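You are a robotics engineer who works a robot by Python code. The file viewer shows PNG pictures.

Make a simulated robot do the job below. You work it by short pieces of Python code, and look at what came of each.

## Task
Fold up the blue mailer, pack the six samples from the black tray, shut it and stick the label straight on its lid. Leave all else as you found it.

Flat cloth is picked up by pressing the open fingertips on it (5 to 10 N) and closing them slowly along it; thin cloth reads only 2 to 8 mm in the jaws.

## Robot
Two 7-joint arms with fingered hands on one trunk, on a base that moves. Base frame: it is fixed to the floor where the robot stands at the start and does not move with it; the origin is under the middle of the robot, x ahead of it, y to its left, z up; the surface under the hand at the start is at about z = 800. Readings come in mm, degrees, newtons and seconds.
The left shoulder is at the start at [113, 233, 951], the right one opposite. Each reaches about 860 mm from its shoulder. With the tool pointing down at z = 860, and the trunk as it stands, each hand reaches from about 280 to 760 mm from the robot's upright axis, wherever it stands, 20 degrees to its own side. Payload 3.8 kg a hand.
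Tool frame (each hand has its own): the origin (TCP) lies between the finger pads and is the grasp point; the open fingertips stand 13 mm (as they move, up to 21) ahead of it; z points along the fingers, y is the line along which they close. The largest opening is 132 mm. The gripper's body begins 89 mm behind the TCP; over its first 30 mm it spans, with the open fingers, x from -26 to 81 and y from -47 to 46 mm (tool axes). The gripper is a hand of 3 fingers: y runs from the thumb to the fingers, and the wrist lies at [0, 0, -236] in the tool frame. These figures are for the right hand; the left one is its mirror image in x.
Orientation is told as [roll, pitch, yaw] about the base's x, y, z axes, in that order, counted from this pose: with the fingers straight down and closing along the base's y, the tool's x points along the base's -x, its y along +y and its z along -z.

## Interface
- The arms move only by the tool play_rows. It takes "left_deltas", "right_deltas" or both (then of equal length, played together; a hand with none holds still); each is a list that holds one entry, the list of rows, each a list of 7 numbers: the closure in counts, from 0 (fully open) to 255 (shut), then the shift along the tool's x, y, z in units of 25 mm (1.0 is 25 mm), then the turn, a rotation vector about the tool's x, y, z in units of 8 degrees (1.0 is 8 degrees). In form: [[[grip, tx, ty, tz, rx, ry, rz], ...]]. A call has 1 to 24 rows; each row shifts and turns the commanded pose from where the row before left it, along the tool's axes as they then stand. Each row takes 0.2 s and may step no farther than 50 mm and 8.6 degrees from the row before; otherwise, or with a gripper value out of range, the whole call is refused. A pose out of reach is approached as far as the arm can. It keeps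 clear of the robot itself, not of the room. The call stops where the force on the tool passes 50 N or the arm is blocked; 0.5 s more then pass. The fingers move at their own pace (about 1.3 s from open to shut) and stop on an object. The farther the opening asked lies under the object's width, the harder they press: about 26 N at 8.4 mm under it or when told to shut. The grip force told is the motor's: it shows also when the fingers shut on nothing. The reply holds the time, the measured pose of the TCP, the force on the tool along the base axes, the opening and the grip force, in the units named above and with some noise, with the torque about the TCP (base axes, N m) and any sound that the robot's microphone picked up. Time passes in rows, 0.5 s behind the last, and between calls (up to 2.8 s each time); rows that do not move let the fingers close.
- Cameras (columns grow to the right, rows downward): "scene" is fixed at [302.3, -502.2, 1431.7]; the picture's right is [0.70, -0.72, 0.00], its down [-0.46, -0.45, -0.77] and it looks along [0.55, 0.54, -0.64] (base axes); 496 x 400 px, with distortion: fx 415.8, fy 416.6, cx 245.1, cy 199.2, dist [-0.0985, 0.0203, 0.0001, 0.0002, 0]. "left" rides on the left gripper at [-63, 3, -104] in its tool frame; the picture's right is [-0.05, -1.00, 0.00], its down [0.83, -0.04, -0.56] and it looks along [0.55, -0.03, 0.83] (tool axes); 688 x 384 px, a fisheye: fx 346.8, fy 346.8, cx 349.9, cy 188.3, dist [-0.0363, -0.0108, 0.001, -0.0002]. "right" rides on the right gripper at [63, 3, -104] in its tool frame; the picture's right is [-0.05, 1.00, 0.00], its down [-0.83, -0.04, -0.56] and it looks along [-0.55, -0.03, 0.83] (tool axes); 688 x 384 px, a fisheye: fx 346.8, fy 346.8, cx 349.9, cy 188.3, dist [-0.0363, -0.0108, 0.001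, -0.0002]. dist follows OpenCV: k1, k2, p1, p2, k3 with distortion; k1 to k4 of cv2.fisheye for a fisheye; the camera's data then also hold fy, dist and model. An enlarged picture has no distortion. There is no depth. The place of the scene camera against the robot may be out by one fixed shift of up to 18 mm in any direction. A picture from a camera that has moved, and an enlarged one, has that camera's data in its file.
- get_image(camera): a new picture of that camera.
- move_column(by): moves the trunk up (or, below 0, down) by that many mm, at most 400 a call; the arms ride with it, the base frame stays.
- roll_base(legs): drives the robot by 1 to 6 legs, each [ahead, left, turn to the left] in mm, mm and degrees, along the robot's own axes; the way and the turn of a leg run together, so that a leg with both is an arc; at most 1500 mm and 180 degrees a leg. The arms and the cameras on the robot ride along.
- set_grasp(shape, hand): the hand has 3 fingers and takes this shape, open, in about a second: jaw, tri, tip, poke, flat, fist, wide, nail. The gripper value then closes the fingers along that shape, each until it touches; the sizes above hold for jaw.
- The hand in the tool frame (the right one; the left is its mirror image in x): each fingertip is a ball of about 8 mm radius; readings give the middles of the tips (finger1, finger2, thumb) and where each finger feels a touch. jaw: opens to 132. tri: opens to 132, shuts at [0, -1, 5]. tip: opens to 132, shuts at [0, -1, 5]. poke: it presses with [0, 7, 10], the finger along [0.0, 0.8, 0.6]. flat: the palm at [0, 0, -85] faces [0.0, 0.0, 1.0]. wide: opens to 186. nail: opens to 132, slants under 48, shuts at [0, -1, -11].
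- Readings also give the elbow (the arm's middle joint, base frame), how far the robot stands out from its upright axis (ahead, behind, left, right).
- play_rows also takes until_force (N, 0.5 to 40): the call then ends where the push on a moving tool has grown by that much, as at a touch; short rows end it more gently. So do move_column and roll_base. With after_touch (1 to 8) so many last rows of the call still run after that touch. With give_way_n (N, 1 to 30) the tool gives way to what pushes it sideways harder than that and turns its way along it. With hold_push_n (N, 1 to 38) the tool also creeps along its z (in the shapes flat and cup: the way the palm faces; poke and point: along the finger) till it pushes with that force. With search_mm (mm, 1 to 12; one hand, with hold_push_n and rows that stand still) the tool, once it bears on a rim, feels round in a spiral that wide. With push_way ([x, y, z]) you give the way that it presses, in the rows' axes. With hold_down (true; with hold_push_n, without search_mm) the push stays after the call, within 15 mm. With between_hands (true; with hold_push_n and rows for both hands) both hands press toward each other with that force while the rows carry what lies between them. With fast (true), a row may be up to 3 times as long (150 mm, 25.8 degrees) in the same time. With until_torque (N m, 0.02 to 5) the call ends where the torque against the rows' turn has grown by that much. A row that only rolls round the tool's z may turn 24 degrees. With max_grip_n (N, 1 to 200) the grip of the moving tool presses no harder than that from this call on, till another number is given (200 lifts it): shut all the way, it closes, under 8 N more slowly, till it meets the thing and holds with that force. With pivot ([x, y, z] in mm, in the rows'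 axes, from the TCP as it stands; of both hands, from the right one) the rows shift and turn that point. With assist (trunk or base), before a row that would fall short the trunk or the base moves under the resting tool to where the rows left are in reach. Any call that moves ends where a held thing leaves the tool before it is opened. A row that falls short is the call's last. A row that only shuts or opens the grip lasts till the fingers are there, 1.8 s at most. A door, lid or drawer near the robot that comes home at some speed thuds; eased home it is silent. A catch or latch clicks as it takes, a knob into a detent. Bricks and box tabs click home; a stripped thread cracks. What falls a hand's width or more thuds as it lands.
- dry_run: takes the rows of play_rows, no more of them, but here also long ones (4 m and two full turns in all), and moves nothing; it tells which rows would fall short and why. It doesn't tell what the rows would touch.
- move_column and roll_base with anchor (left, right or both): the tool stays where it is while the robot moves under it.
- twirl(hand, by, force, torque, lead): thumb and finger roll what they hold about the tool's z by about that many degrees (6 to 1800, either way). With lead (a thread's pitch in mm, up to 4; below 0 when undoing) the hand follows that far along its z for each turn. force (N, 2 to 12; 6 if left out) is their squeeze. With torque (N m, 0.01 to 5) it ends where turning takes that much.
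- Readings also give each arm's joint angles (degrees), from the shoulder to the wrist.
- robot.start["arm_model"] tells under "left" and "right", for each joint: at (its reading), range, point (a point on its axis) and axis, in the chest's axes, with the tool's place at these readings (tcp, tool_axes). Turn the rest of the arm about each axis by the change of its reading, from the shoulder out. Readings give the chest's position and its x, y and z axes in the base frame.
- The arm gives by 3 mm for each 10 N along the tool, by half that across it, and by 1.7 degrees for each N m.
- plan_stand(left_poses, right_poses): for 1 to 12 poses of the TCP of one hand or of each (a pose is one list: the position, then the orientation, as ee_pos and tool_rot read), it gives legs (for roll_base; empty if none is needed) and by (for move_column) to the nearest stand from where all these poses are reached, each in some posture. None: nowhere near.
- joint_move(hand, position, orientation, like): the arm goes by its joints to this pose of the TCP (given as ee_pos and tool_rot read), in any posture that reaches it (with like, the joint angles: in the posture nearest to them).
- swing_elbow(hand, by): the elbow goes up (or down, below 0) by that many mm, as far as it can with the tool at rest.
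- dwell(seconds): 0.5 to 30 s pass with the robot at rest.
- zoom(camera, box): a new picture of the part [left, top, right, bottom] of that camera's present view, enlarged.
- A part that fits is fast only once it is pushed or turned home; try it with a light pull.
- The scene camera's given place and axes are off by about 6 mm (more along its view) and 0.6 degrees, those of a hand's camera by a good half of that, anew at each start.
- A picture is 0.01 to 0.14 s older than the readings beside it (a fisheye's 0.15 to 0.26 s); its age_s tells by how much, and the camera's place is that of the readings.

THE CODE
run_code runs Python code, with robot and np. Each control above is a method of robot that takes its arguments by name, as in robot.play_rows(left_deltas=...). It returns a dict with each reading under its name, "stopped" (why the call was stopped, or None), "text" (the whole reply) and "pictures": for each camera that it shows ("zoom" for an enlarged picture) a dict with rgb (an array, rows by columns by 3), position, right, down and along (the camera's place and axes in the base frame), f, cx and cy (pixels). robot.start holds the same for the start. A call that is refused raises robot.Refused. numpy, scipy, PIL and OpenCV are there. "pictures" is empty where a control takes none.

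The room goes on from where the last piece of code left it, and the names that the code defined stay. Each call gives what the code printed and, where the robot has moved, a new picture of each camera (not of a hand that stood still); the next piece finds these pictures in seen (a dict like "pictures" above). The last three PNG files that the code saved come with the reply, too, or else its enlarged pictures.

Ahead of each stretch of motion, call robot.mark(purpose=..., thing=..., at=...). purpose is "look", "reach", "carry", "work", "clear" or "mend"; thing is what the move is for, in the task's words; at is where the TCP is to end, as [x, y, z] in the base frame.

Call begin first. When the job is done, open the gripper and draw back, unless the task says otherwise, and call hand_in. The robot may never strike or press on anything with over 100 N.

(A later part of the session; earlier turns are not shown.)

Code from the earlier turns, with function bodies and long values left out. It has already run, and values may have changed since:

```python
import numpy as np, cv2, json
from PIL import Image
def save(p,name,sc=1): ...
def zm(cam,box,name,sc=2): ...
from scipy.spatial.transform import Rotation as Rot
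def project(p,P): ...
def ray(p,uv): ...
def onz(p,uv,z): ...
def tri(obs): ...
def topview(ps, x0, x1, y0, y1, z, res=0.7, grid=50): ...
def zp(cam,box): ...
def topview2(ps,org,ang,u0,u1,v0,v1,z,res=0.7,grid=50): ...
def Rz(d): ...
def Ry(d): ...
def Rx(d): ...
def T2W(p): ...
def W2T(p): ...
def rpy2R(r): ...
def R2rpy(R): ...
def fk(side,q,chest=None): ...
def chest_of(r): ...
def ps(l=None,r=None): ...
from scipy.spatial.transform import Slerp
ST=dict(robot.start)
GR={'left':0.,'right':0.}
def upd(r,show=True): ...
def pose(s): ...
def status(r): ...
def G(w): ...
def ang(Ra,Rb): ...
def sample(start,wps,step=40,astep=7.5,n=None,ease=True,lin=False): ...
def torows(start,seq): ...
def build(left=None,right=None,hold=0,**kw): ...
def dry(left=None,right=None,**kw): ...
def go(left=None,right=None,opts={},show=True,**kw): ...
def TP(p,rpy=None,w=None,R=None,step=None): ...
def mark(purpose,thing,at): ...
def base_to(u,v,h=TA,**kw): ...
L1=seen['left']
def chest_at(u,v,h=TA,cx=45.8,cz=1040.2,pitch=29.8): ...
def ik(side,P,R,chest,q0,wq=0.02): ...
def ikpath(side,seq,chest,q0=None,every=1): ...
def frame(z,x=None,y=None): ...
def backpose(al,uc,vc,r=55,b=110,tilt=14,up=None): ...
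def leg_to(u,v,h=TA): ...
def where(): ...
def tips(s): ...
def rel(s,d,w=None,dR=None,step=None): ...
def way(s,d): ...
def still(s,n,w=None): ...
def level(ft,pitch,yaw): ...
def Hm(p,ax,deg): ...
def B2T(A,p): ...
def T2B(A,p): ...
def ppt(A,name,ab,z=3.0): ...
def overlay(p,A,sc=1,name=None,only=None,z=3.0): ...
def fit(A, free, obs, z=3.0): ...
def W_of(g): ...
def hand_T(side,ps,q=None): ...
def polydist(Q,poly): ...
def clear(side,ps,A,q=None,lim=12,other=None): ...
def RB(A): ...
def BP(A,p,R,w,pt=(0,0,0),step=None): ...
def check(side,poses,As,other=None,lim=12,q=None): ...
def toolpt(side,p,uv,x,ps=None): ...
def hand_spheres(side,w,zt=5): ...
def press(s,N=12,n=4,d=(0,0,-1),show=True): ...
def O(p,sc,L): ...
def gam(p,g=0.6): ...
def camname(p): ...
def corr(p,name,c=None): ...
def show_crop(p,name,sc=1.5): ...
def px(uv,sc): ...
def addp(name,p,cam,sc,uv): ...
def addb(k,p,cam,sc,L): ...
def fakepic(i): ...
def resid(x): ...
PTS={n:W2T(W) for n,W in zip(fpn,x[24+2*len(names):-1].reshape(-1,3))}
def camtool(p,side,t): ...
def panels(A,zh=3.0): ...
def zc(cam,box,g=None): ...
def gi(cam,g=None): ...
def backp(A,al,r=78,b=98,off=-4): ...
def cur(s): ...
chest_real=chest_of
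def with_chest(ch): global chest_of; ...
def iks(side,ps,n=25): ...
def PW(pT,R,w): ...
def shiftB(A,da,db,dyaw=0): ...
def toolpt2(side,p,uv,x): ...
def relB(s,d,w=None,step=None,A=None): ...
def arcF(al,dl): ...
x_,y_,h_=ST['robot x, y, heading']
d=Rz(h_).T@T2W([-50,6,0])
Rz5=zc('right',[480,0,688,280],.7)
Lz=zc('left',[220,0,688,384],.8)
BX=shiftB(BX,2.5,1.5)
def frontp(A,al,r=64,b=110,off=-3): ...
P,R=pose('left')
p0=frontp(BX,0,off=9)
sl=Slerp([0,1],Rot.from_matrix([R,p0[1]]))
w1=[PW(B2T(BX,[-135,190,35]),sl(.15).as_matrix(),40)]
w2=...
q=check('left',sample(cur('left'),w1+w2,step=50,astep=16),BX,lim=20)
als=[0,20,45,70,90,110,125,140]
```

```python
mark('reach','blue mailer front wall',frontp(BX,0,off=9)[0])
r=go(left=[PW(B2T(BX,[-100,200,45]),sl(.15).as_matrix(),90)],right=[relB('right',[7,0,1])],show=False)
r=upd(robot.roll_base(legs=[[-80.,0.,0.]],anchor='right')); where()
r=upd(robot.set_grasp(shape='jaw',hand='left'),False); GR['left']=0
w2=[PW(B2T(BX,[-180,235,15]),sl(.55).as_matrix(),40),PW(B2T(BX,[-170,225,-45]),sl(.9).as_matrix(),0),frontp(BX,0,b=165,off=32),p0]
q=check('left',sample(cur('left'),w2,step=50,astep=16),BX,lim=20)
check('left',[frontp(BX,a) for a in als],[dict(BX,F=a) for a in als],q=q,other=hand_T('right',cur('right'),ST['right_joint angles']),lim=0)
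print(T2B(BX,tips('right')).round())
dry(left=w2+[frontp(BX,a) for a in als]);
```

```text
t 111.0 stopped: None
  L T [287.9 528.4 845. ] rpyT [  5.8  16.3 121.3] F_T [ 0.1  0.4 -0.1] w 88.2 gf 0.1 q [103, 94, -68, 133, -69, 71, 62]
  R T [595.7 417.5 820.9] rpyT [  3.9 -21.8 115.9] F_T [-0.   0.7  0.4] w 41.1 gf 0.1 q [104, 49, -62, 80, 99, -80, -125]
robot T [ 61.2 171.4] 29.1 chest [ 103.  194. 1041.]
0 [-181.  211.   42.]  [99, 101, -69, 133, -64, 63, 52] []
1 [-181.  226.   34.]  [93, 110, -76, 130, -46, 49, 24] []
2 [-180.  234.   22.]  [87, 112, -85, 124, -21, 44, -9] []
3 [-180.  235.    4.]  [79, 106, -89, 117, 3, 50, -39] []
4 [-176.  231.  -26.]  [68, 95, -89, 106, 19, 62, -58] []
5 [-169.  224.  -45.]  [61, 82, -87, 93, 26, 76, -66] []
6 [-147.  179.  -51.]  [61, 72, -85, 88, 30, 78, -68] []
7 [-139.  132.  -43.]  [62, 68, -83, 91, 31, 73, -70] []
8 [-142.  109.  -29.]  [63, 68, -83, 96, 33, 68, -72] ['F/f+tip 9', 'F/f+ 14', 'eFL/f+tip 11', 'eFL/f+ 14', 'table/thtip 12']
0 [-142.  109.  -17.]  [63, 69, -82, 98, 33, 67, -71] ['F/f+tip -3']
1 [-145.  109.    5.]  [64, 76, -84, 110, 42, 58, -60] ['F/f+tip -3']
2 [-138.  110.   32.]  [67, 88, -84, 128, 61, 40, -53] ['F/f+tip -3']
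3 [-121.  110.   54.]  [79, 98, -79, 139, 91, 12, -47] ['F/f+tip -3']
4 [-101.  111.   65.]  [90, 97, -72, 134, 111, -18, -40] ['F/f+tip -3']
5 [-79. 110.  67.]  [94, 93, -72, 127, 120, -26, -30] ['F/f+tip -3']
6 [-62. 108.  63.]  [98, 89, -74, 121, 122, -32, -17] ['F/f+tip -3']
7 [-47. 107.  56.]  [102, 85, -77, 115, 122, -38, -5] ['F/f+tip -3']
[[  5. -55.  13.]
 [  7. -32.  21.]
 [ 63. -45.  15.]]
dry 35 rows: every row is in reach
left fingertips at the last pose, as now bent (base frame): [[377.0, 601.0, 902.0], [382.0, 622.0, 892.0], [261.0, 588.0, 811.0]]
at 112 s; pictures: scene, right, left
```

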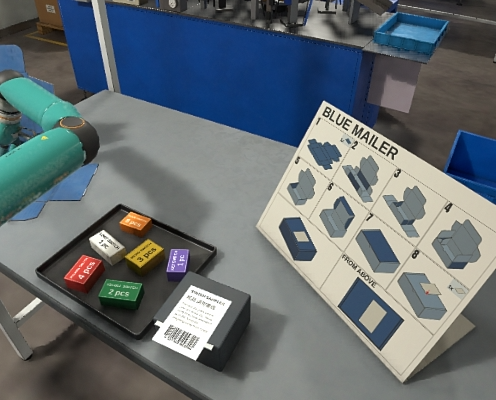

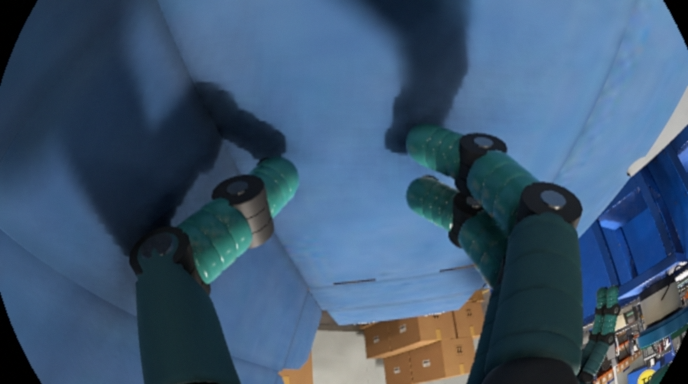

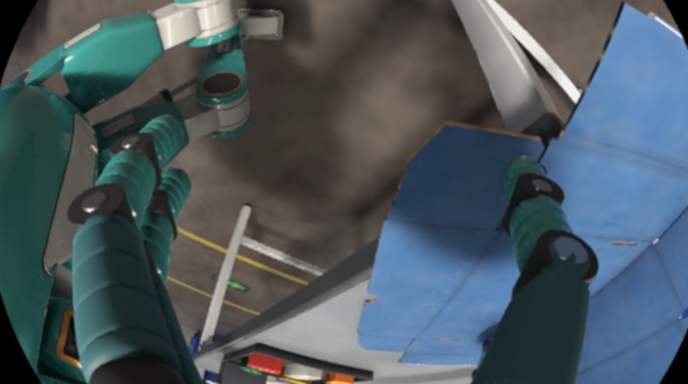

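```python
mark('reach','blue mailer front wall',p0[0])
r=go(left=w2,show=False)
mark('work','blue mailer front wall',frontp(BX,140)[0])
r=press('right',30,5,show=False)
r=go(left=[frontp(BX,a) for a in (0,15,30,45,60,75,90,105,120,132)],opts=dict(until_force=11),hold=3)
print(T2B(BX,tips('left')).round(1))
Rz5=zc('right',[420,20,688,320],.7); overlay(Rz5,dict(BX,F=132),1.3,'o2.png');
```

```text
t 124.5 stopped: None
  > left_mean force: [-0.76, -2.75, 2.68]
  > right_mean force: [1.65, -0.61, 29.04]
  > right_touch: [[15.1, 27.3, 14.0], -, [5.4, -32.2, 14.9]]
  > left joints allow a turn about the tool's z of: [170.0, -220.0]
  L T [442.  503.6 863.6] rpyT [  45.6  -21.8 -118.7] F_T [-0.5 -2.2  2.8] w 0.1 gf 26.2 q [97, 86, -72, 119, 120, -36, -10]
  R T [595.2 417.6 820.5] rpyT [  4.1 -22.1 115.6] F_T [ 1.6 -1.  28.1] w 38.9 gf 0.0 q [104, 49, -62, 79, 99, -80, -126]
[[-64.9  94.4  66. ]
 [-47.  107.7  56.8]
 [-58.1 103.1  59.7]]
at 124 s; pictures: scene, left, o2.png
```

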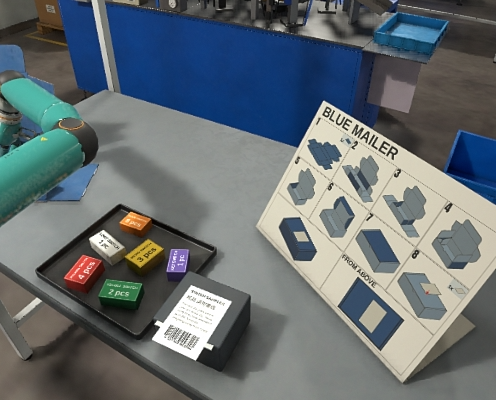

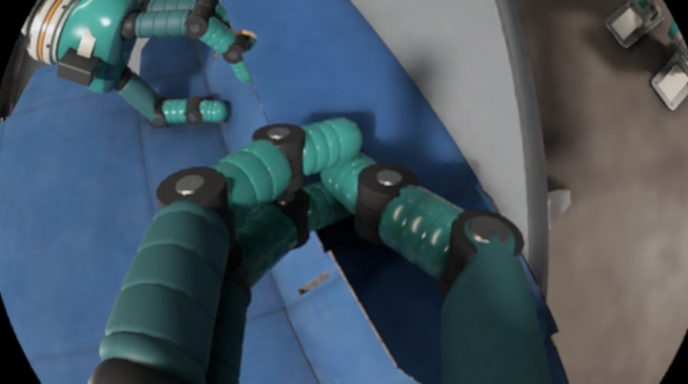

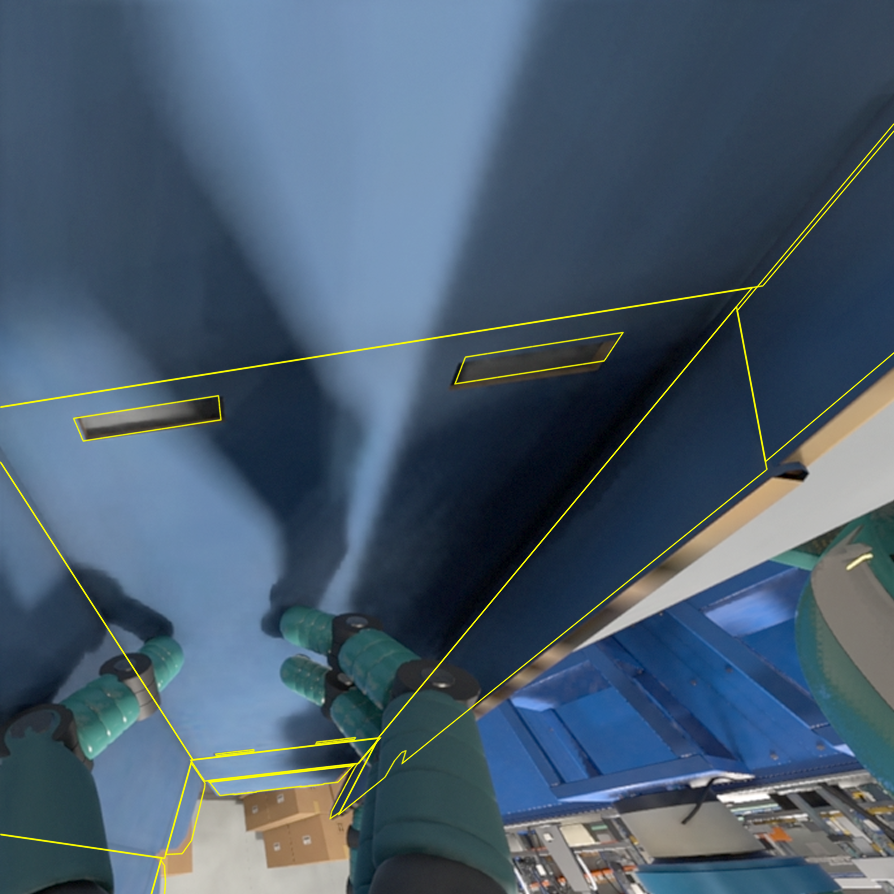

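```python
r=go(left=[frontp(BX,a,r=62) for a in (140,148,156)],step=4,ease=False,opts=dict(until_force=7))
t=T2B(BX,tips('left'))[1]; print(t.round(1), 'angle', 180-np.degrees(np.arctan2(t[2]-3,t[0]+81))+np.degrees(np.arcsin(8/np.hypot(t[2]-3,t[0]+81))))
Rz5=zc('right',[420,20,688,320],.7); overlay(Rz5,dict(BX,F=140),1.3,'o2.png');
```

```text
t 128.0 stopped: stopped in row 5 (left hand): the force on the tool changed by as much as was asked; the commanded pose now lies on the row's line, as far along as the tool got
  > right_touch: [[16.0, 28.4, 14.0], -, [4.8, -31.8, 14.3]]
  > left joints allow a turn about the tool's z of: [180.0, -210.0]
  > stopped in row 5 (left hand): the force on the tool changed by as much as was asked; the commanded pose now lies on the row's line, as far along as the tool got
  L T [449.  506.6 858.6] rpyT [  40.3  -28.  -113.1] F_T [-2.6 -1.7  3.4] w 0.1 gf 25.9 q [98, 84, -72, 114, 123, -41, -4]
  R T [595.6 417.8 820.6] rpyT [  4.  -22.1 115.7] F_T [ 2.5 -0.2 28.6] w 39.0 gf 0.1 q [104, 49, -62, 79, 99, -80, -126]
[-41.  107.   49.3] angle 138.39547605720063
at 128 s; pictures: scene, left, o2.png
```

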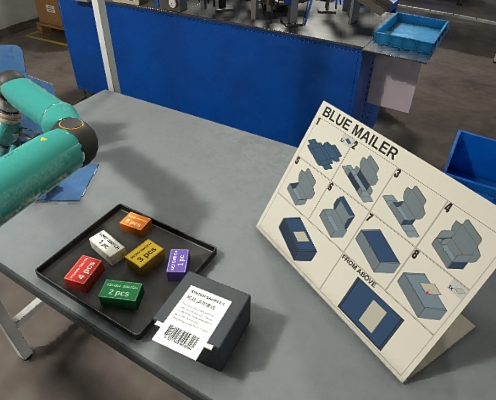

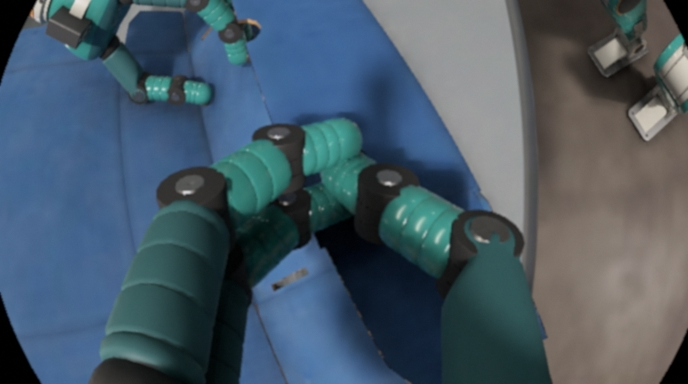

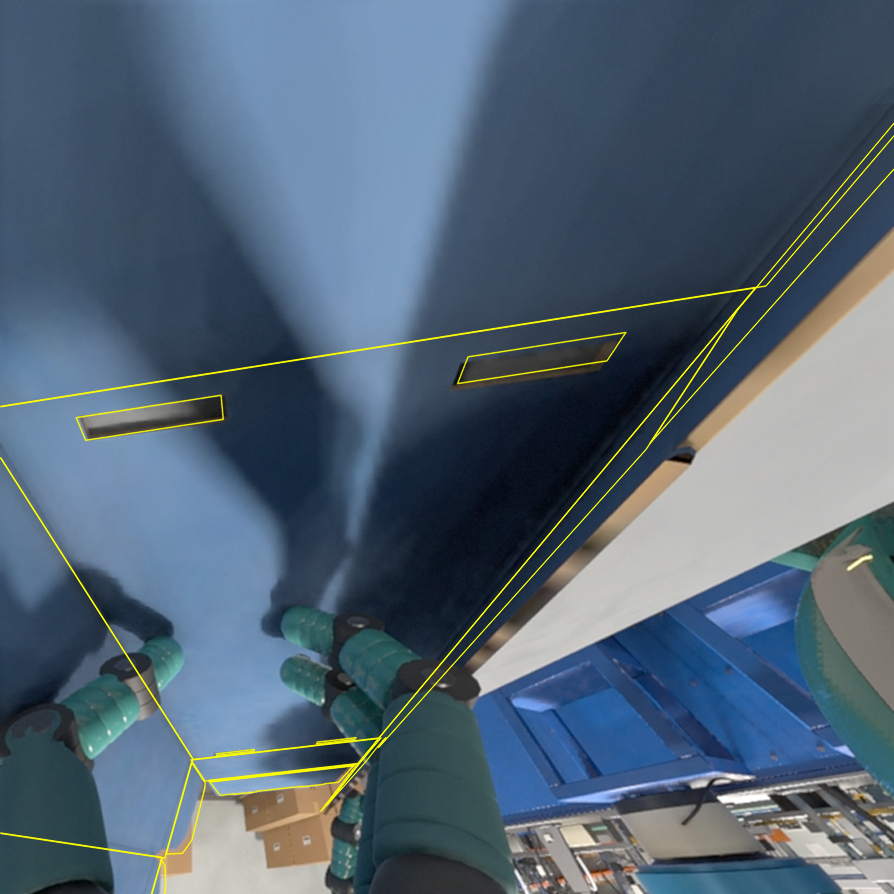

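```python
TIPS0={'left':np.array([[-11.8,2.4,3.2],[11.5,2.6,3.0],[0,-1,.6]]),'right':np.array([[11.8,2.4,3.2],[-11.5,2.6,3.0],[0,-1,.6]])}
def earp(A,side,wall,th,h=30,rho=57,off=-1,inc=45,al=None,xdir=None,phi=None):
    s=1 if side=='left' else -1; al=np.radians(A[wall] if al is None else al); k=-1 if wall=='F' else 1
    d=np.array([k*np.cos(al),0,np.sin(al)]); n=np.array([-k*np.sin(al),0,np.cos(al)]); bb=np.array([0,s,0.]); t=np.radians(th)
    e=bb*np.cos(t)+n*np.sin(t); m=-bb*np.sin(t)+n*np.cos(t)
    if phi is None: phi=np.interp(th,[0,90,150],[-30,-5,30])
    ph=np.radians(phi); az=bb*np.cos(ph)+np.array([-k,0,0])*np.sin(ph)
    z=-(az*np.cos(np.radians(inc))+np.array([0,0,1])*np.sin(np.radians(inc)))
    xh=np.cross([0,0,1],az); xh=xh*np.sign(xh[0])*(s if xdir is None else xdir)   # camera toward the robot
    R=frame(z,x=xh); T=TIPS0[side]; dm=(T[:2]@R.T)@m
    wgt=np.exp(dm/3); pt=(T[:2]*wgt[:,None]).sum(0)/wgt.sum(); extra=dm.max()-(R@pt)@m
    return BP(A,np.array([k*81,s*122,3])+h*d+rho*e-(11+off+extra)*m,R,0,pt=pt)
A=dict(BX,F=76); ths=[0,30,60,90,120,150]; oth=hand_T('right',cur('right'),ST['right_joint angles'])
q=check('left',[frontp(BX,a) for a in (110,80,66)]+[earp(A,'left','F',t) for t in ths],[dict(A,F=a) for a in (110,80,76)]+[dict(A,eFL=t) for t in ths],other=oth,lim=8)
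A['eFL']=75
q=check('left',[earp(A,'left','B',t,inc=50) for t in ths],[dict(A,eBL=t) for t in ths],other=oth,lim=8,q=q)
```

```text
0 [-79. 110.  67.]  [90, 92, -68, 126, 119, -27, -28] ['F/f+tip -3', 'F/f+ 5', 'eFL/f+tip 3', 'eFL/f+ 6']
1 [-111.  111.   60.]  [82, 98, -72, 138, 101, -4, -43] ['F/f+tip -3', 'F/f+ 3', 'eFL/f+tip 2', 'eFL/f+ 5']
2 [-124.  110.   51.]  [73, 97, -76, 138, 85, 16, -48] ['F/f+tip 8']
3 [-110.  177.   30.]  [85, 103, -70, 137, 92, -25, -6] ['eFL/f+tip -4', 'eFL/f+ -9']
4 [-81. 176.  37.]  [85, 98, -65, 126, 113, -33, -32] ['eFL/f+tip -2', 'eFL/f+ -5']
5 [-55. 162.  43.]  [86, 91, -62, 116, 121, -43, -44] ['eFL/f+tip -1', 'eFL/f+ -1']
6 [-29. 137.  46.]  [90, 81, -61, 105, 123, -52, -52] ['eFL/f-tip -1', 'eFL/f- 3']
7 [-25. 105.  46.]  [94, 69, -61, 92, 127, -67, -67] ['eFL/f-tip -1', 'eFL/f- 5']
8 [-40.  76.  42.]  [98, 59, -62, 83, 128, -80, -79] ['eFL/f-tip -1', 'eFL/f- 6']
0 [112. 176.  30.] IK 10/5 [112, 37, -73, 11, 124, -103, -116] ['eBL/f-tip -5', 'eBL/f- -11']
1 [ 83. 176.  38.]  [108, 50, -71, 39, 128, -94, -98] ['eBL/f-tip -4', 'eBL/f- -9']
2 [ 58. 161.  46.]  [104, 62, -69, 64, 129, -81, -82] ['eBL/f-tip -2', 'eBL/f- -4']
3 [ 32. 137.  49.]  [103, 69, -70, 82, 127, -68, -67] ['eBL/f+tip -1', 'eBL/f+ 1']
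4 [ 28. 105.  48.]  [105, 73, -74, 97, 116, -50, -39] ['eBL/f+tip -1', 'eBL/f+ 4']
5 [43. 76. 43.]  [108, 70, -78, 104, 94, -42, -2] ['eBL/f+tip -1', 'eBL/f+ 6']
at 128 s; pictures: none, as the robot has not moved
```

```python
def earp(A,side,wall,th,h=30,rho=57,off=-1,inc=45,al=None,xdir=None,phi=None,phi0=-28):
    s=1 if side=='left' else -1; al=np.radians(A[wall] if al is None else al); k=-1 if wall=='F' else 1
    d=np.array([k*np.cos(al),0,np.sin(al)]); n=np.array([-k*np.sin(al),0,np.cos(al)]); bb=np.array([0,s,0.]); t=np.radians(th)
    e=bb*np.cos(t)+n*np.sin(t); m=-bb*np.sin(t)+n*np.cos(t)
    if phi is None: phi=np.interp(th,[0,90,150],[phi0,-5,30])
    f=np.interp(th,[20,90],[1,0]); up=d*f+np.array([0,0,1.])*(1-f); up/=np.linalg.norm(up); nn=np.cross(up,bb); nn*=np.sign(nn@n)
    ph=np.radians(phi); az=bb*np.cos(ph)+nn*np.sin(ph)
    z=-(az*np.cos(np.radians(inc))+up*np.sin(np.radians(inc)))
    xh=np.cross(up,az); xh=xh*np.sign(xh[0])*(s if xdir is None else xdir)
    R=frame(z,x=xh); T=TIPS0[side]; dm=(T[:2]@R.T)@m
    wgt=np.exp(dm/3); pt=(T[:2]*wgt[:,None]).sum(0)/wgt.sum(); extra=dm.max()-(R@pt)@m
    return BP(A,np.array([k*81,s*122,3])+h*d+rho*e-(11+off+extra)*m,R,0,pt=pt)
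A=dict(BX,F=76)
wF=[frontp(BX,a) for a in (115,90,72,62)]+[earp(A,'left','F',0,rho=20,off=8,h=40),earp(A,'left','F',0,off=5)]
q=check('left',wF+[earp(A,'left','F',t) for t in ths],[dict(A,F=a) for a in (115,90,76,76,76,76)]+[dict(A,eFL=t) for t in ths],other=oth,lim=8)
dry(left=wF+[earp(A,'left','F',t) for t in ths])
A['eFL']=75; x_,y_,h_=ST['robot x, y, heading']; c0=chest_real(ST); with_chest((c0[0]+Rz(h_)@np.array([55,0,0]),c0[1]))
q=check('left',[earp(A,'left','B',t,inc=42,phi0=-22) for t in ths],[dict(A,eBL=t) for t in ths],lim=8,q=q); with_chest(None)
```

```text
0 [-73. 109.  66.]  [91, 91, -68, 124, 119, -29, -25] ['F/f+tip -3', 'F/f+ 5', 'eFL/f+tip 3', 'eFL/f+ 7']
1 [-101.  111.   65.]  [87, 96, -68, 133, 110, -19, -39] ['F/f+tip -3', 'F/f+ 4', 'eFL/f+tip 2', 'eFL/f+ 6']
2 [-119.  111.   55.]  [74, 98, -72, 139, 93, 8, -46] ['F/f+tip 1', 'F/f+ 8', 'eFL/f+tip 5']
3 [-127.  110.   48.]  [69, 95, -75, 137, 80, 21, -49] []
4 [-121.  140.   35.] IK 2/1 [149, 94, -147, 144, -2, -17, 75] ['eFL/f+tip 8', 'eFL/f+ 8']
5 [-116.  177.   26.]  [147, 103, -147, 141, 16, -11, 51] ['eFL/f+tip 5', 'eFL/f+ 5']
6 [-110.  177.   27.]  [147, 103, -147, 140, 17, -10, 51] ['eFL/f+tip -1', 'eFL/f+ -1']
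7 [-81. 176.  35.]  [129, 101, -120, 131, 106, -13, -37] ['eFL/f+tip -1', 'eFL/f+ 0']
8 [-55. 162.  42.]  [122, 94, -107, 120, 132, -27, -59] ['eFL/f+tip -1', 'eFL/f+ 0']
9 [-29. 137.  46.]  [120, 83, -102, 106, 143, -41, -67] ['eFL/f-tip -1', 'eFL/f- 3']
10 [-25. 105.  46.]  [118, 72, -97, 92, 147, -56, -81] ['eFL/f-tip -1', 'eFL/f- 5']
11 [-40.  76.  42.]  [117, 63, -94, 83, 148, -69, -92] ['eFL/f-tip -1', 'eFL/f- 6']
dry 26 rows: every row is in reach
left fingertips at the last pose, as now bent (base frame): [[334.0, 580.0, 840.0], [357.0, 588.0, 840.0], [345.0, 587.0, 839.0]]
0 [111. 178.  25.] IK 7/3 [108, 39, -90, 11, 153, -112, -102] ['eBL/f-tip -1', 'eBL/f- -1']
1 [ 83. 177.  35.]  [108, 58, -89, 49, 154, -93, -91] ['eBL/f-tip -1', 'eBL/f- 1']
2 [ 58. 162.  44.]  [109, 71, -89, 76, 152, -72, -85] ['eBL/f-tip -1', 'eBL/f- 1']
3 [ 32. 137.  49.]  [111, 79, -89, 96, 146, -53, -78] ['eBL/f+tip -1', 'eBL/f+ 4']
4 [ 28. 105.  48.]  [118, 83, -99, 112, 135, -30, -52] ['eBL/f+tip -1', 'eBL/f+ 7']
5 [43. 76. 43.]  [113, 79, -92, 120, 81, -24, 12] ['eFL/palm -2', 'eBL/f+tip -1']
at 130 s; pictures: scene
```

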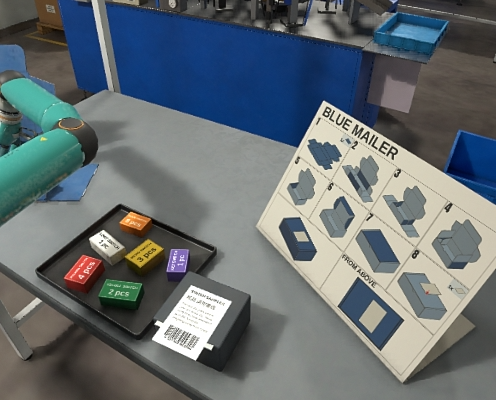

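```python
wF=[frontp(BX,a) for a in (115,90,72,64)]+[earp(A,'left','F',0,off=7)]
mark('reach','blue mailer front left ear',wF[-1][0])
r=go(left=wF,hold=2)
Rz5=zc('right',[420,20,688,320],.7); overlay(Rz5,dict(BX,F=76),1.3,'o2.png');
```

```text
t 135.9 stopped: None
  > left_mean force: [-0.28, 0.11, 0.13]
  > right_mean force: [1.62, -1.43, 30.59]
  > right_touch: [[15.4, 27.6, 14.1], -, [5.7, -30.2, 14.2]]
  > left joints allow a turn about the tool's z of: [190.0, -210.0]
  L T [354.2 540.8 824.7] rpyT [  51.8   12.6 -121.7] F_T [-0.2 -0.1  0.1] w 0.1 gf 25.6 q [22, 77, 1, 140, 71, -44, -12]
  R T [595.5 417.9 820.3] rpyT [  4.1 -22.2 115.6] F_T [ 0.5 -2.1 30.3] w 39.5 gf 0.1 q [104, 49, -62, 79, 99, -80, -126]
at 136 s; pictures: scene, left, o2.png
```

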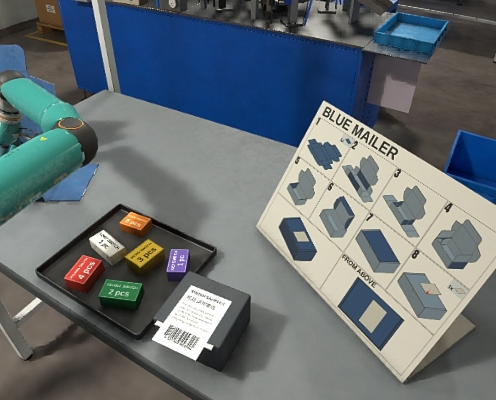

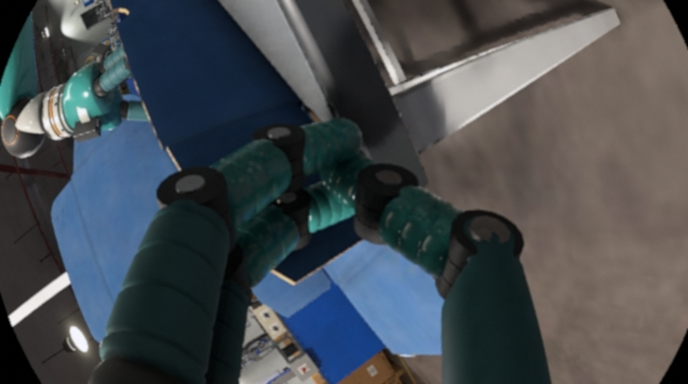

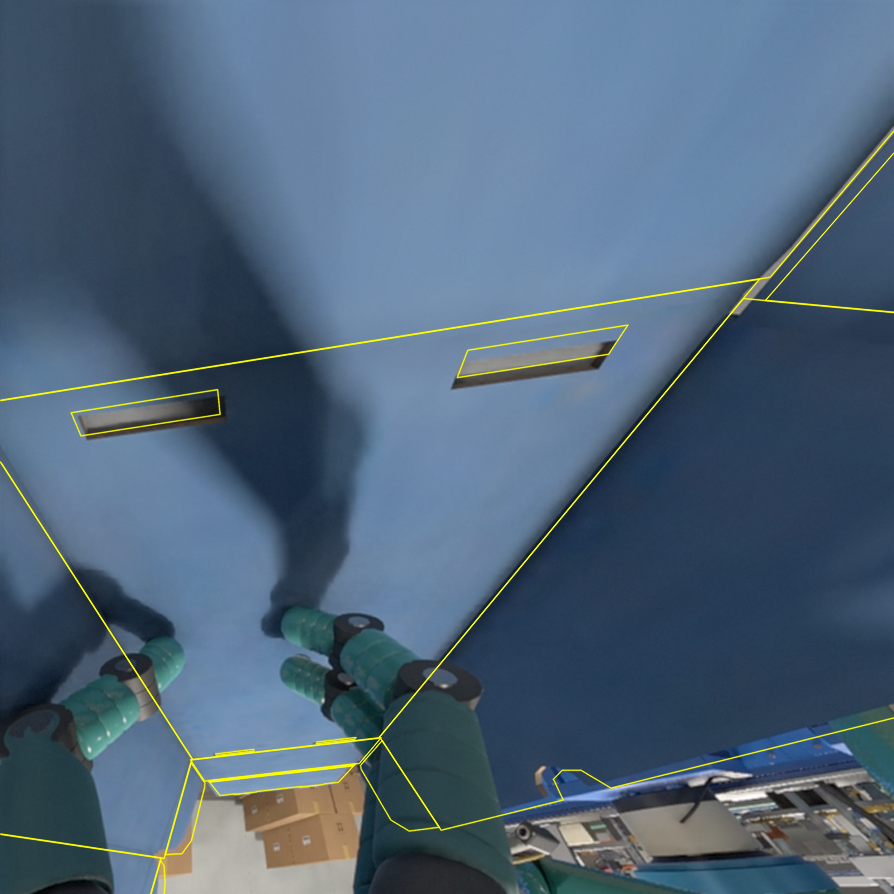

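```python
BX['F']=78
print(W2T(ST['left_elbow']).round())
ths=[0,20,40,60,80,100,120,135,150]
w=[earp(BX,'left','F',t) for t in ths]
check('left',w[::2],[dict(BX,eFL=t) for t in ths[::2]],other=oth,lim=0)
dry(left=w)
mark('work','blue mailer front left ear',w[-1][0])
r=go(left=w,step=12,opts=dict(until_force=7),hold=3)
print(W2T(ST['left_elbow']).round())
Rz5=zc('right',[300,130,620,384],.7); overlay(Rz5,dict(BX,eFL=138,F=70),1.3,'o2.png');
```

```text
[-100.  710.  940.]
0 [-109.  177.   28.]  [26, 78, 0, 138, 75, -46, -12] ['eFL/f+tip -1', 'eFL/f+ -1']
1 [-71. 173.  37.]  [43, 73, -7, 124, 92, -58, -30] ['eFL/f+tip -1']
2 [-36. 146.  44.]  [61, 64, -17, 108, 99, -74, -39] ['eFL/f+tip -1']
3 [-24. 105.  44.]  [76, 53, -25, 90, 104, -89, -57] ['eFL/f-tip -1']
4 [-39.  76.  41.]  [83, 46, -30, 81, 106, -99, -70] ['eFL/f-tip -1']
dry 10 rows: every row is in reach
left fingertips at the last pose, as now bent (base frame): [[335.0, 578.0, 840.0], [358.0, 585.0, 838.0], [346.0, 584.0, 839.0]]
t 145.8 stopped: None
  > left_mean force: [-0.04, 0.31, 0.52]
  > right_mean force: [1.93, -1.07, 30.19]
  > right_touch: [[15.6, 28.3, 13.5], -, [5.2, -31.3, 14.3]]
  > left joints allow a turn about the tool's z of: [100.0, -270.0]
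  L T [473.2 487.  841.5] rpyT [4.510e+01 1.000e-01 1.792e+02] F_T [0.  0.6 1.2] w 0.1 gf 26.2 q [84, 48, -34, 82, 109, -96, -71]
  R T [596.3 417.6 820. ] rpyT [  4.1 -22.2 115.6] F_T [ 2.2 -1.5 29.9] w 40.3 gf 0.1 q [104, 49, -62, 79, 99, -80, -126]
[190. 681. 931.]
at 146 s; pictures: scene, left, o2.png
```

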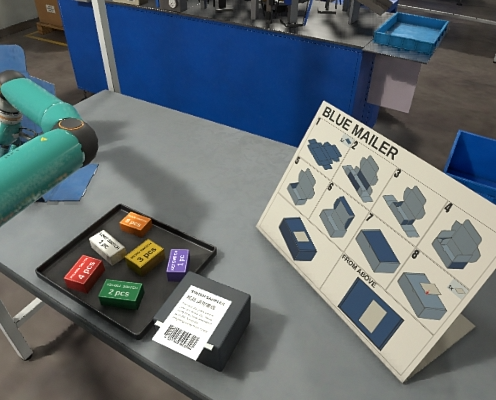

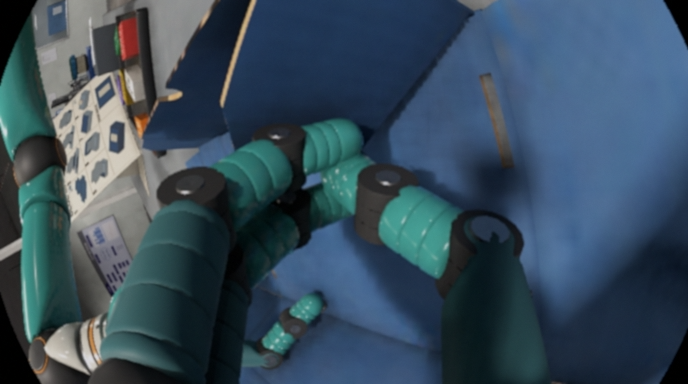

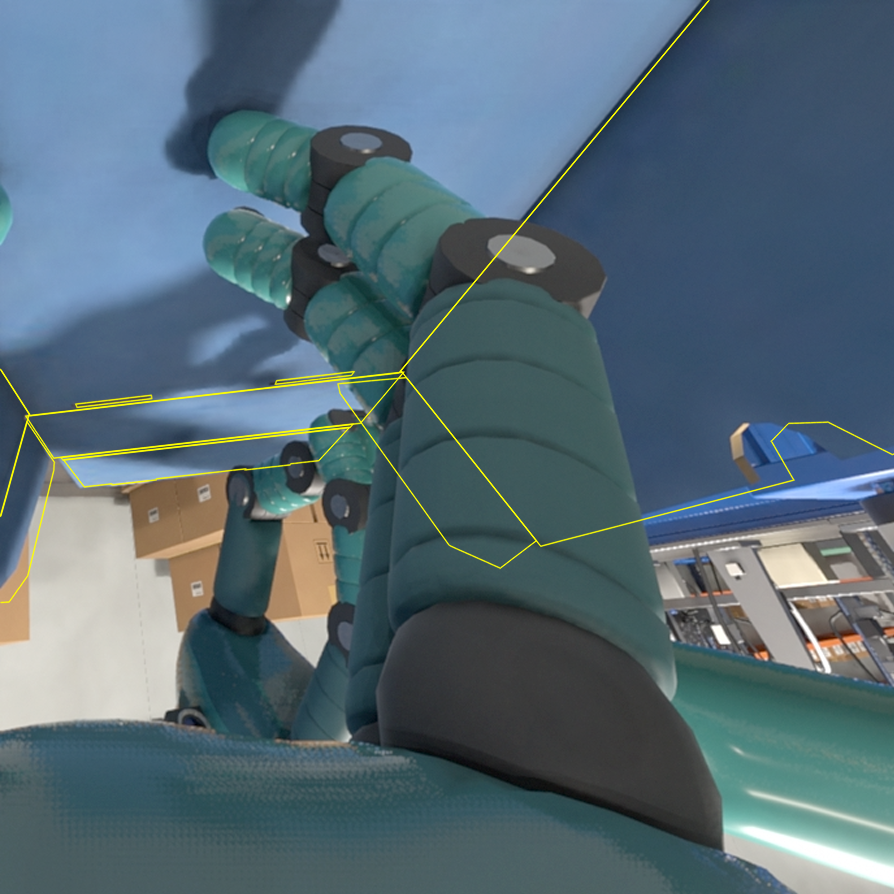

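```python
Lz=zc('left',[130,0,530,260],.7); overlay(Lz,dict(BX,eFL=145,F=73),1.4,'o1.png',only=['base','F','eFL','slotL0','slotL1','oL']);
```

```text
at 148 s; pictures: o1.png
```

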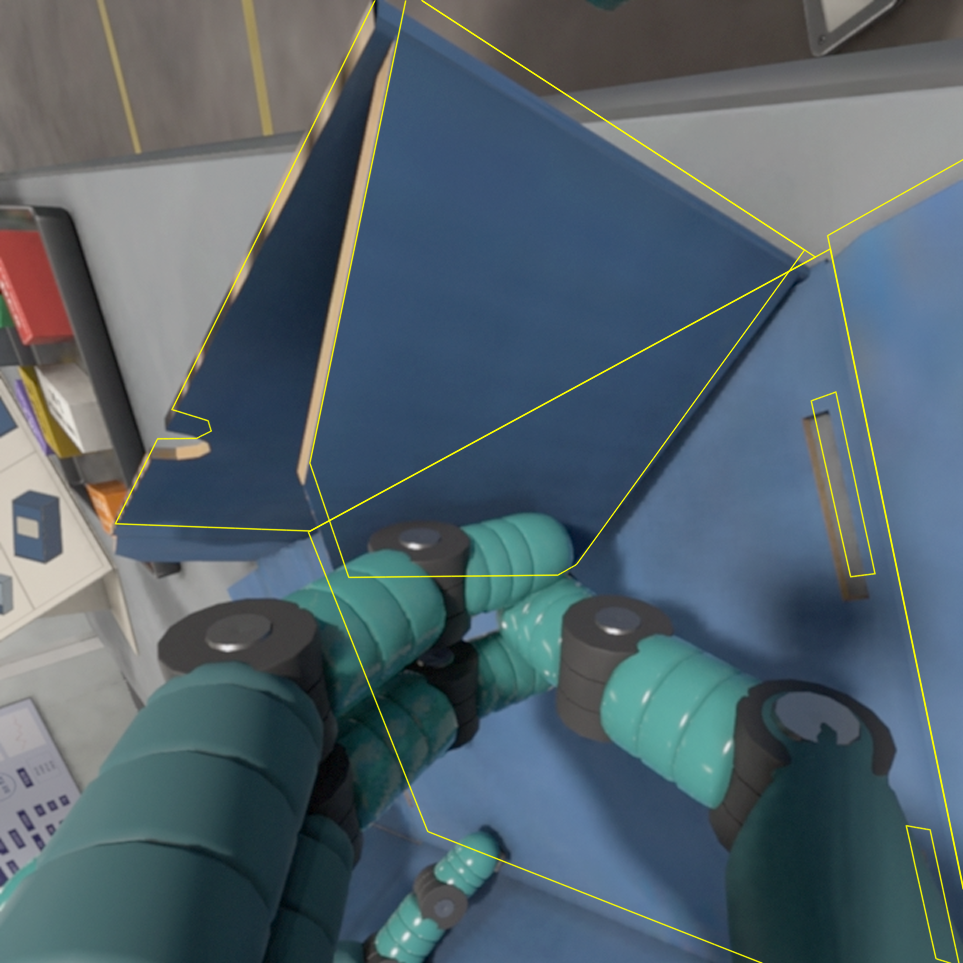

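```python
La=zp('left',[60,0,190,130]); im=cv2.resize(gam(La,.8)['rgb'],None,fx=1.3,fy=1.3,interpolation=cv2.INTER_CUBIC)
for n,Pt in PTS.items():
    uv=(project(La,T2W(Pt))[0]+.5)*1.3-.5
    if 0<uv[0]<890 and 0<uv[1]<890: cv2.circle(im,(int(uv[0]),int(uv[1])),3,(0,255,255),-1); cv2.putText(im,n[0][:2]+str(n[1]),(int(uv[0])+4,int(uv[1])),0,.45,(0,255,255),1)
Image.fromarray(im).save('a1.png')
sub=cv2.resize(L1['rgb'][0:100,530:680],None,fx=6,fy=6,interpolation=cv2.INTER_CUBIC)
for n,Pt in PTS.items():
    uv=(project(L1,T2W(Pt))[0]-[530,0]+.5)*6-.5
    if 0<uv[0]<890 and 0<uv[1]<590: cv2.circle(sub,(int(uv[0]),int(uv[1])),3,(0,255,255),-1); cv2.putText(sub,n[0][:2]+str(n[1]),(int(uv[0])+4,int(uv[1])),0,.45,(0,255,255),1)
Image.fromarray(sub).save('a2.png')
```

```text
at 150 s; pictures: a1.png, a2.png
```

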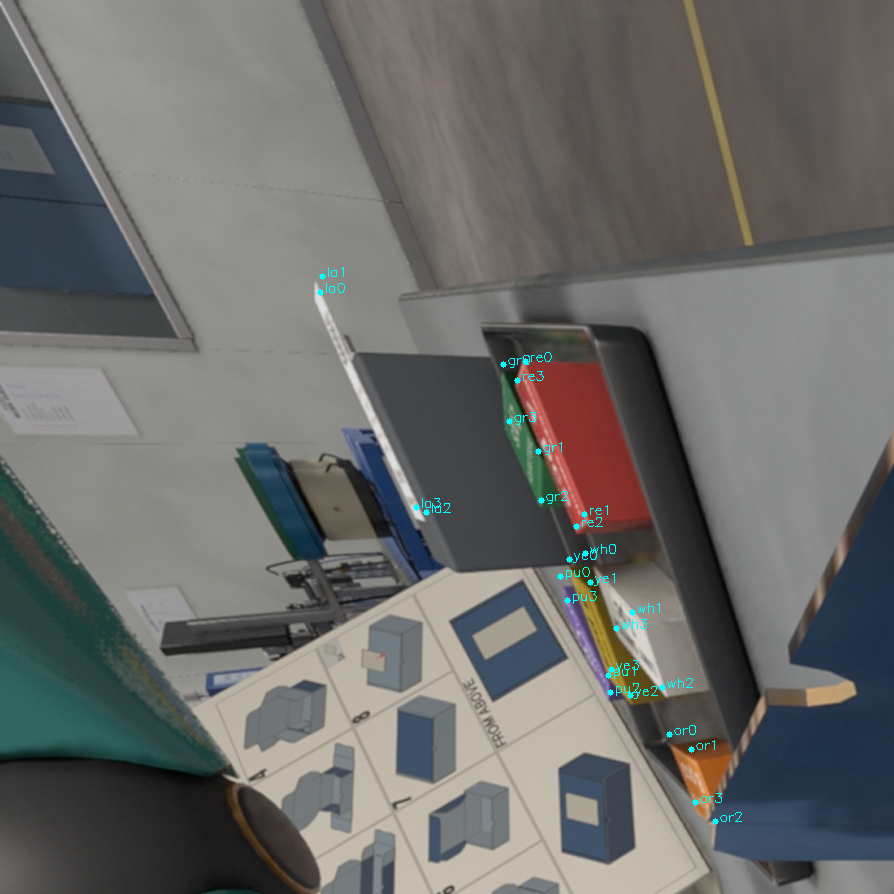

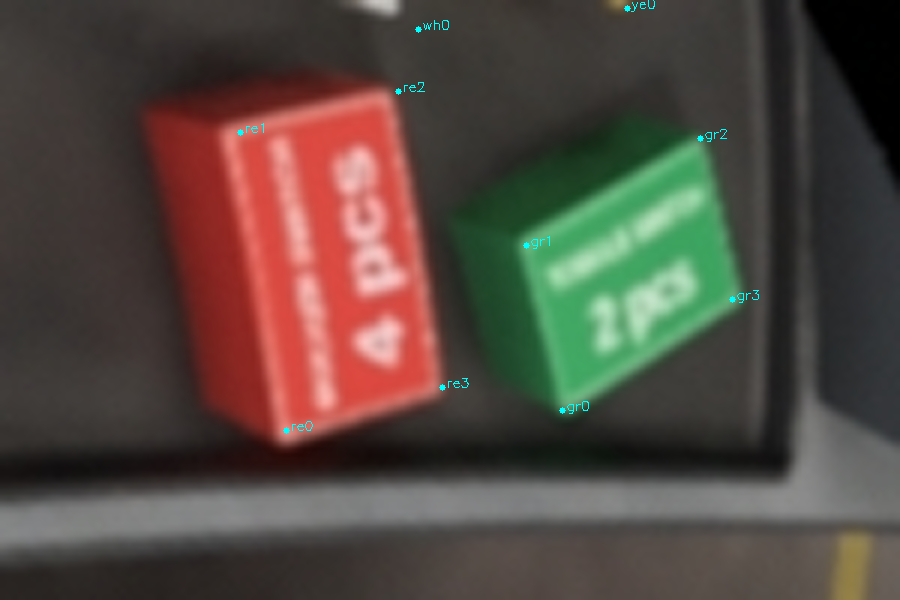

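```python
obs=O(Lz,1.4,[('base',(-59.6,118.5),(817,415)),('base',(-26.8,118.5),(857,598)),('F',(-156,-122),(117,540)),('F',(-156,11),(167,428)),('F',(-156,-11),(153,458)),('eFL',(-151,174,0),(306,483)),('base',(-83,124),(829,258)),('base',(-82,-123),(310,540))])
A=fit(dict(BX,eFL=145,F=73),['u','v','yaw','F','eFL'],obs)
w=[earp(BX,'left','F',t,off=2) for t in (120,90,62,48)]
mark('clear','blue mailer front left ear',w[-1][0])
r=go(left=w,step=20,hold=2)
Lz=zc('left',[130,0,600,384],.7); overlay(Lz,dict(BX,eFL=82,F=78),1.4,'o1.png',only=['base','F','eFL','slotL0','slotL1','oL']);
Rz5=zc('right',[300,130,620,384],.7); overlay(Rz5,dict(BX,eFL=82,F=78),1.3,'o2.png');
```

```text
{'u': 547.1, 'v': 441.8, 'yaw': 29.7, 'F': 73.7, 'eFL': 151.2} res [0.3 1.3 1.4 2.1 2.1 0.9 1.7 0.6]
t 152.5 stopped: None
  > left_mean force: [-0.07, -0.12, -0.11]
  > right_mean force: [1.66, -1.29, 30.82]
  > right_touch: [[15.8, 28.0, 14.1], -, [4.9, -32.3, 14.2]]
  > left joints allow a turn about the tool's z of: [140.0, -210.0]
  L T [401.7 559.  838.1] rpyT [  46.7    7.1 -135. ] F_T [0.3 0.9 0.6] w 0.1 gf 25.4 q [48, 77, -14, 122, 97, -56, -34]
  R T [595.9 417.5 819.9] rpyT [  4.1 -22.2 115.7] F_T [ 1.1 -1.8 30.7] w 40.3 gf 0.0 q [104, 49, -62, 79, 99, -80, -126]
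at 153 s; pictures: scene, left, o1.png, o2.png
```

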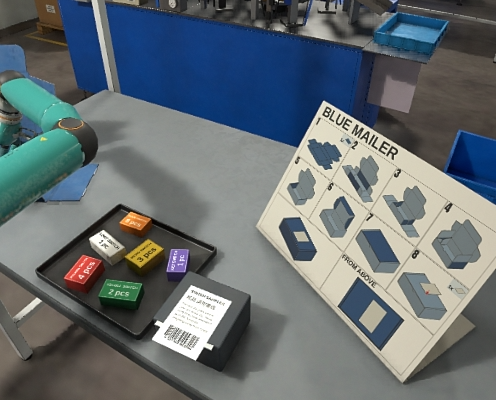

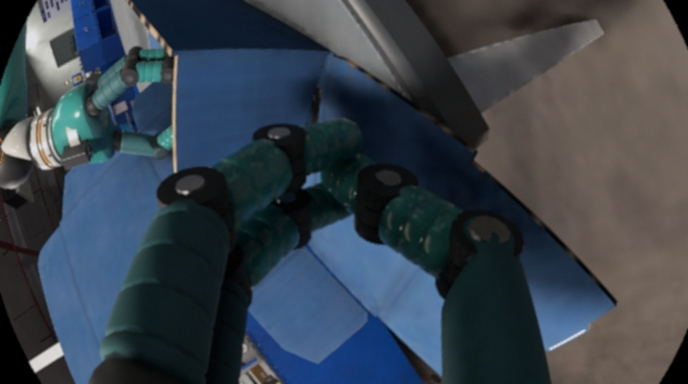

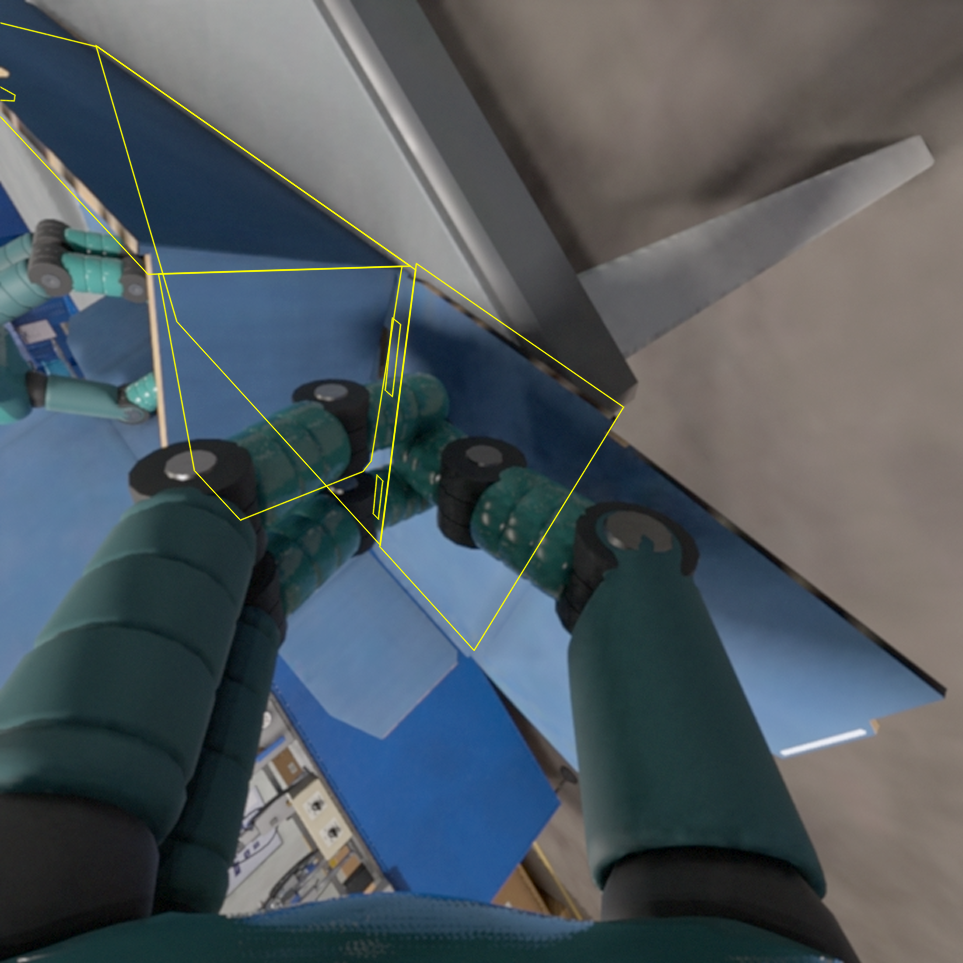

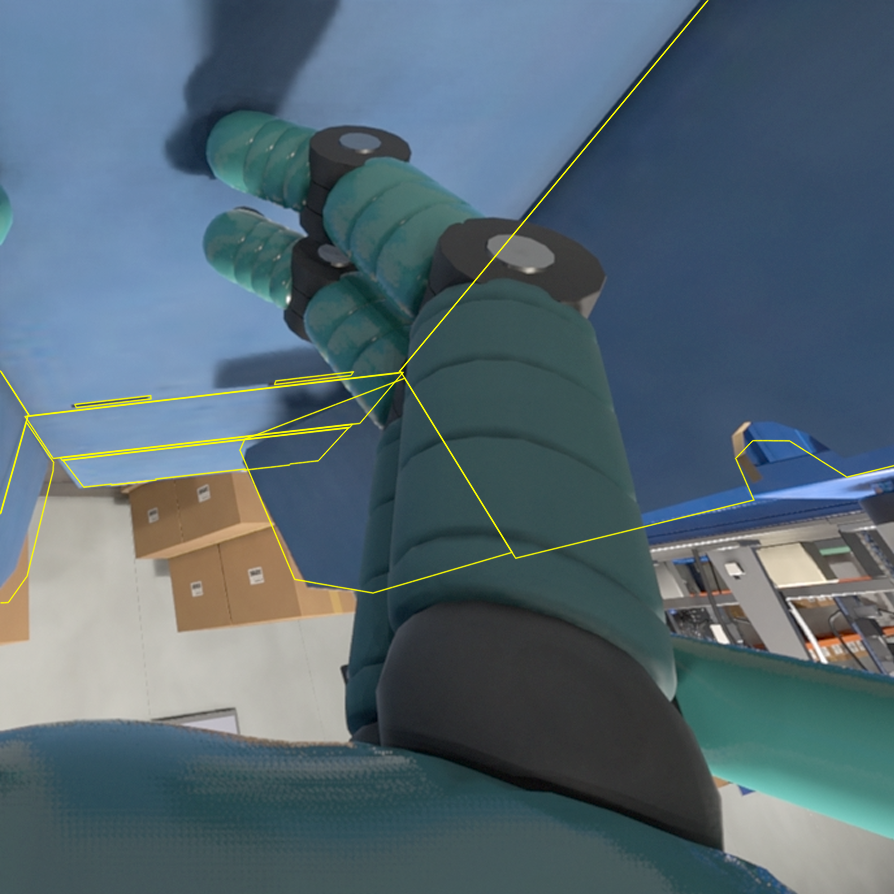

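```python
BX.update(eFL=86,F=77.5)
mark('reach','blue mailer back left ear',earp(BX,'left','B',0,off=6,inc=42,phi0=-22)[0])
r=upd(robot.roll_base(legs=[[70.,0.,0.]],anchor='right')); where()
print(T2B(BX,tips('right')).round(),T2B(BX,tips('left')).round())
kw=dict(inc=42,phi0=-22)
pre=[earp(BX,'left','B',25,rho=100,off=5,**kw),earp(BX,'left','B',0,rho=98,off=8,**kw),earp(BX,'left','B',0,off=7,**kw)]
ths=[0,20,40,60,80,100,120,135,146]
w=[earp(BX,'left','B',t,inc=np.interp(t,[60,146],[42,54]),phi0=-22) for t in ths]
oth=hand_T('right',cur('right'),ST['right_joint angles'])
q=check('left',sample(cur('left'),pre,step=25),BX,lim=10)
check('left',w[::2],[dict(BX,eBL=t) for t in ths[::2]],other=oth,lim=8,q=q)
dry(left=pre+w);
```

```text
t 155.5 stopped: None
  > right_touch: [[15.6, 27.2, 13.7], -, [5.0, -33.0, 13.9]]
  L T [462.6 592.3 838.1] rpyT [  46.7    7.  -135. ] F_T [-0.4  0.1 -0.7] w 0.1 gf 25.8 q [48, 77, -14, 122, 97, -56, -34]
  R T [595.8 418.5 819.8] rpyT [  4.1 -22.  115.8] F_T [ 1.7 -2.6 31. ] w 39.7 gf 0.1 q [100, 56, -60, 99, 97, -77, -113]
robot T [123.1 204.1] 29.2 chest [ 163.  227. 1041.]
[[  7. -54.  12.]
 [  7. -31.  20.]
 [ 64. -45.  13.]] [[ -6. 164.  34.]
 [ 17. 172.  36.]
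 [  5. 171.  35.]]
0 [  9. 177.  37.]  [50, 75, -14, 117, 102, -60, -39] []
1 [ 21. 187.  37.]  [55, 72, -16, 107, 109, -70, -48] []
2 [ 33. 196.  37.]  [62, 68, -19, 96, 114, -80, -56] []
3 [ 47. 205.  37.]  [69, 63, -22, 83, 116, -91, -62] []
4 [ 61. 213.  37.]  [77, 58, -26, 69, 116, -101, -69] []
5 [ 76. 220.  37.]  [86, 53, -30, 51, 114, -112, -78] ['eBL/f+tip 6', 'eBL/f+ 10']
6 [102. 224.  28.]  [100, 47, -53, 24, 123, -115, -95] []
7 [122. 217.  23.] IK 9/3 [106, 42, -72, 11, 135, -115, -104] []
8 [123. 195.  23.] IK 7/3 [106, 40, -73, 11, 137, -114, -102] []
9 [119. 178.  23.] IK 4/2 [107, 38, -75, 11, 139, -114, -101] ['eBL/f-tip 7', 'eBL/f- 7']
0 [111. 178.  25.] IK 1/0 [107, 38, -76, 11, 140, -115, -101] ['eBL/f-tip -1', 'eBL/f- -1']
1 [ 74. 173.  38.]  [100, 65, -73, 65, 144, -86, -82] ['eBL/f-tip -1', 'eBL/f- 1']
2 [ 41. 146.  48.]  [100, 78, -72, 94, 136, -63, -70] ['eBL/f-tip -1', 'eBL/f- 2']
3 [ 28. 105.  49.]  [106, 81, -77, 115, 111, -44, -29] ['eBL/f+tip -1', 'eBL/f+ 4']
4 [40. 79. 45.]  [110, 76, -79, 119, 89, -45, 8] ['eBL/f+tip -1', 'eBL/f+ 4']
dry 17 rows: left hand would fall short: row 7 (row 7: joint 6 at its end (1 is at the shoulder); short by 15.0 mm and 1.0 degrees; another posture of the arm reaches the last pose; with assist the robot looks for a place from which the rows are in reach)
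left fingertips at the last pose, as now bent (base frame): [[400.0, 629.0, 843.0], [406.0, 652.0, 842.0], [400.0, 641.0, 843.0]]
at 157 s; pictures: scene, left
```

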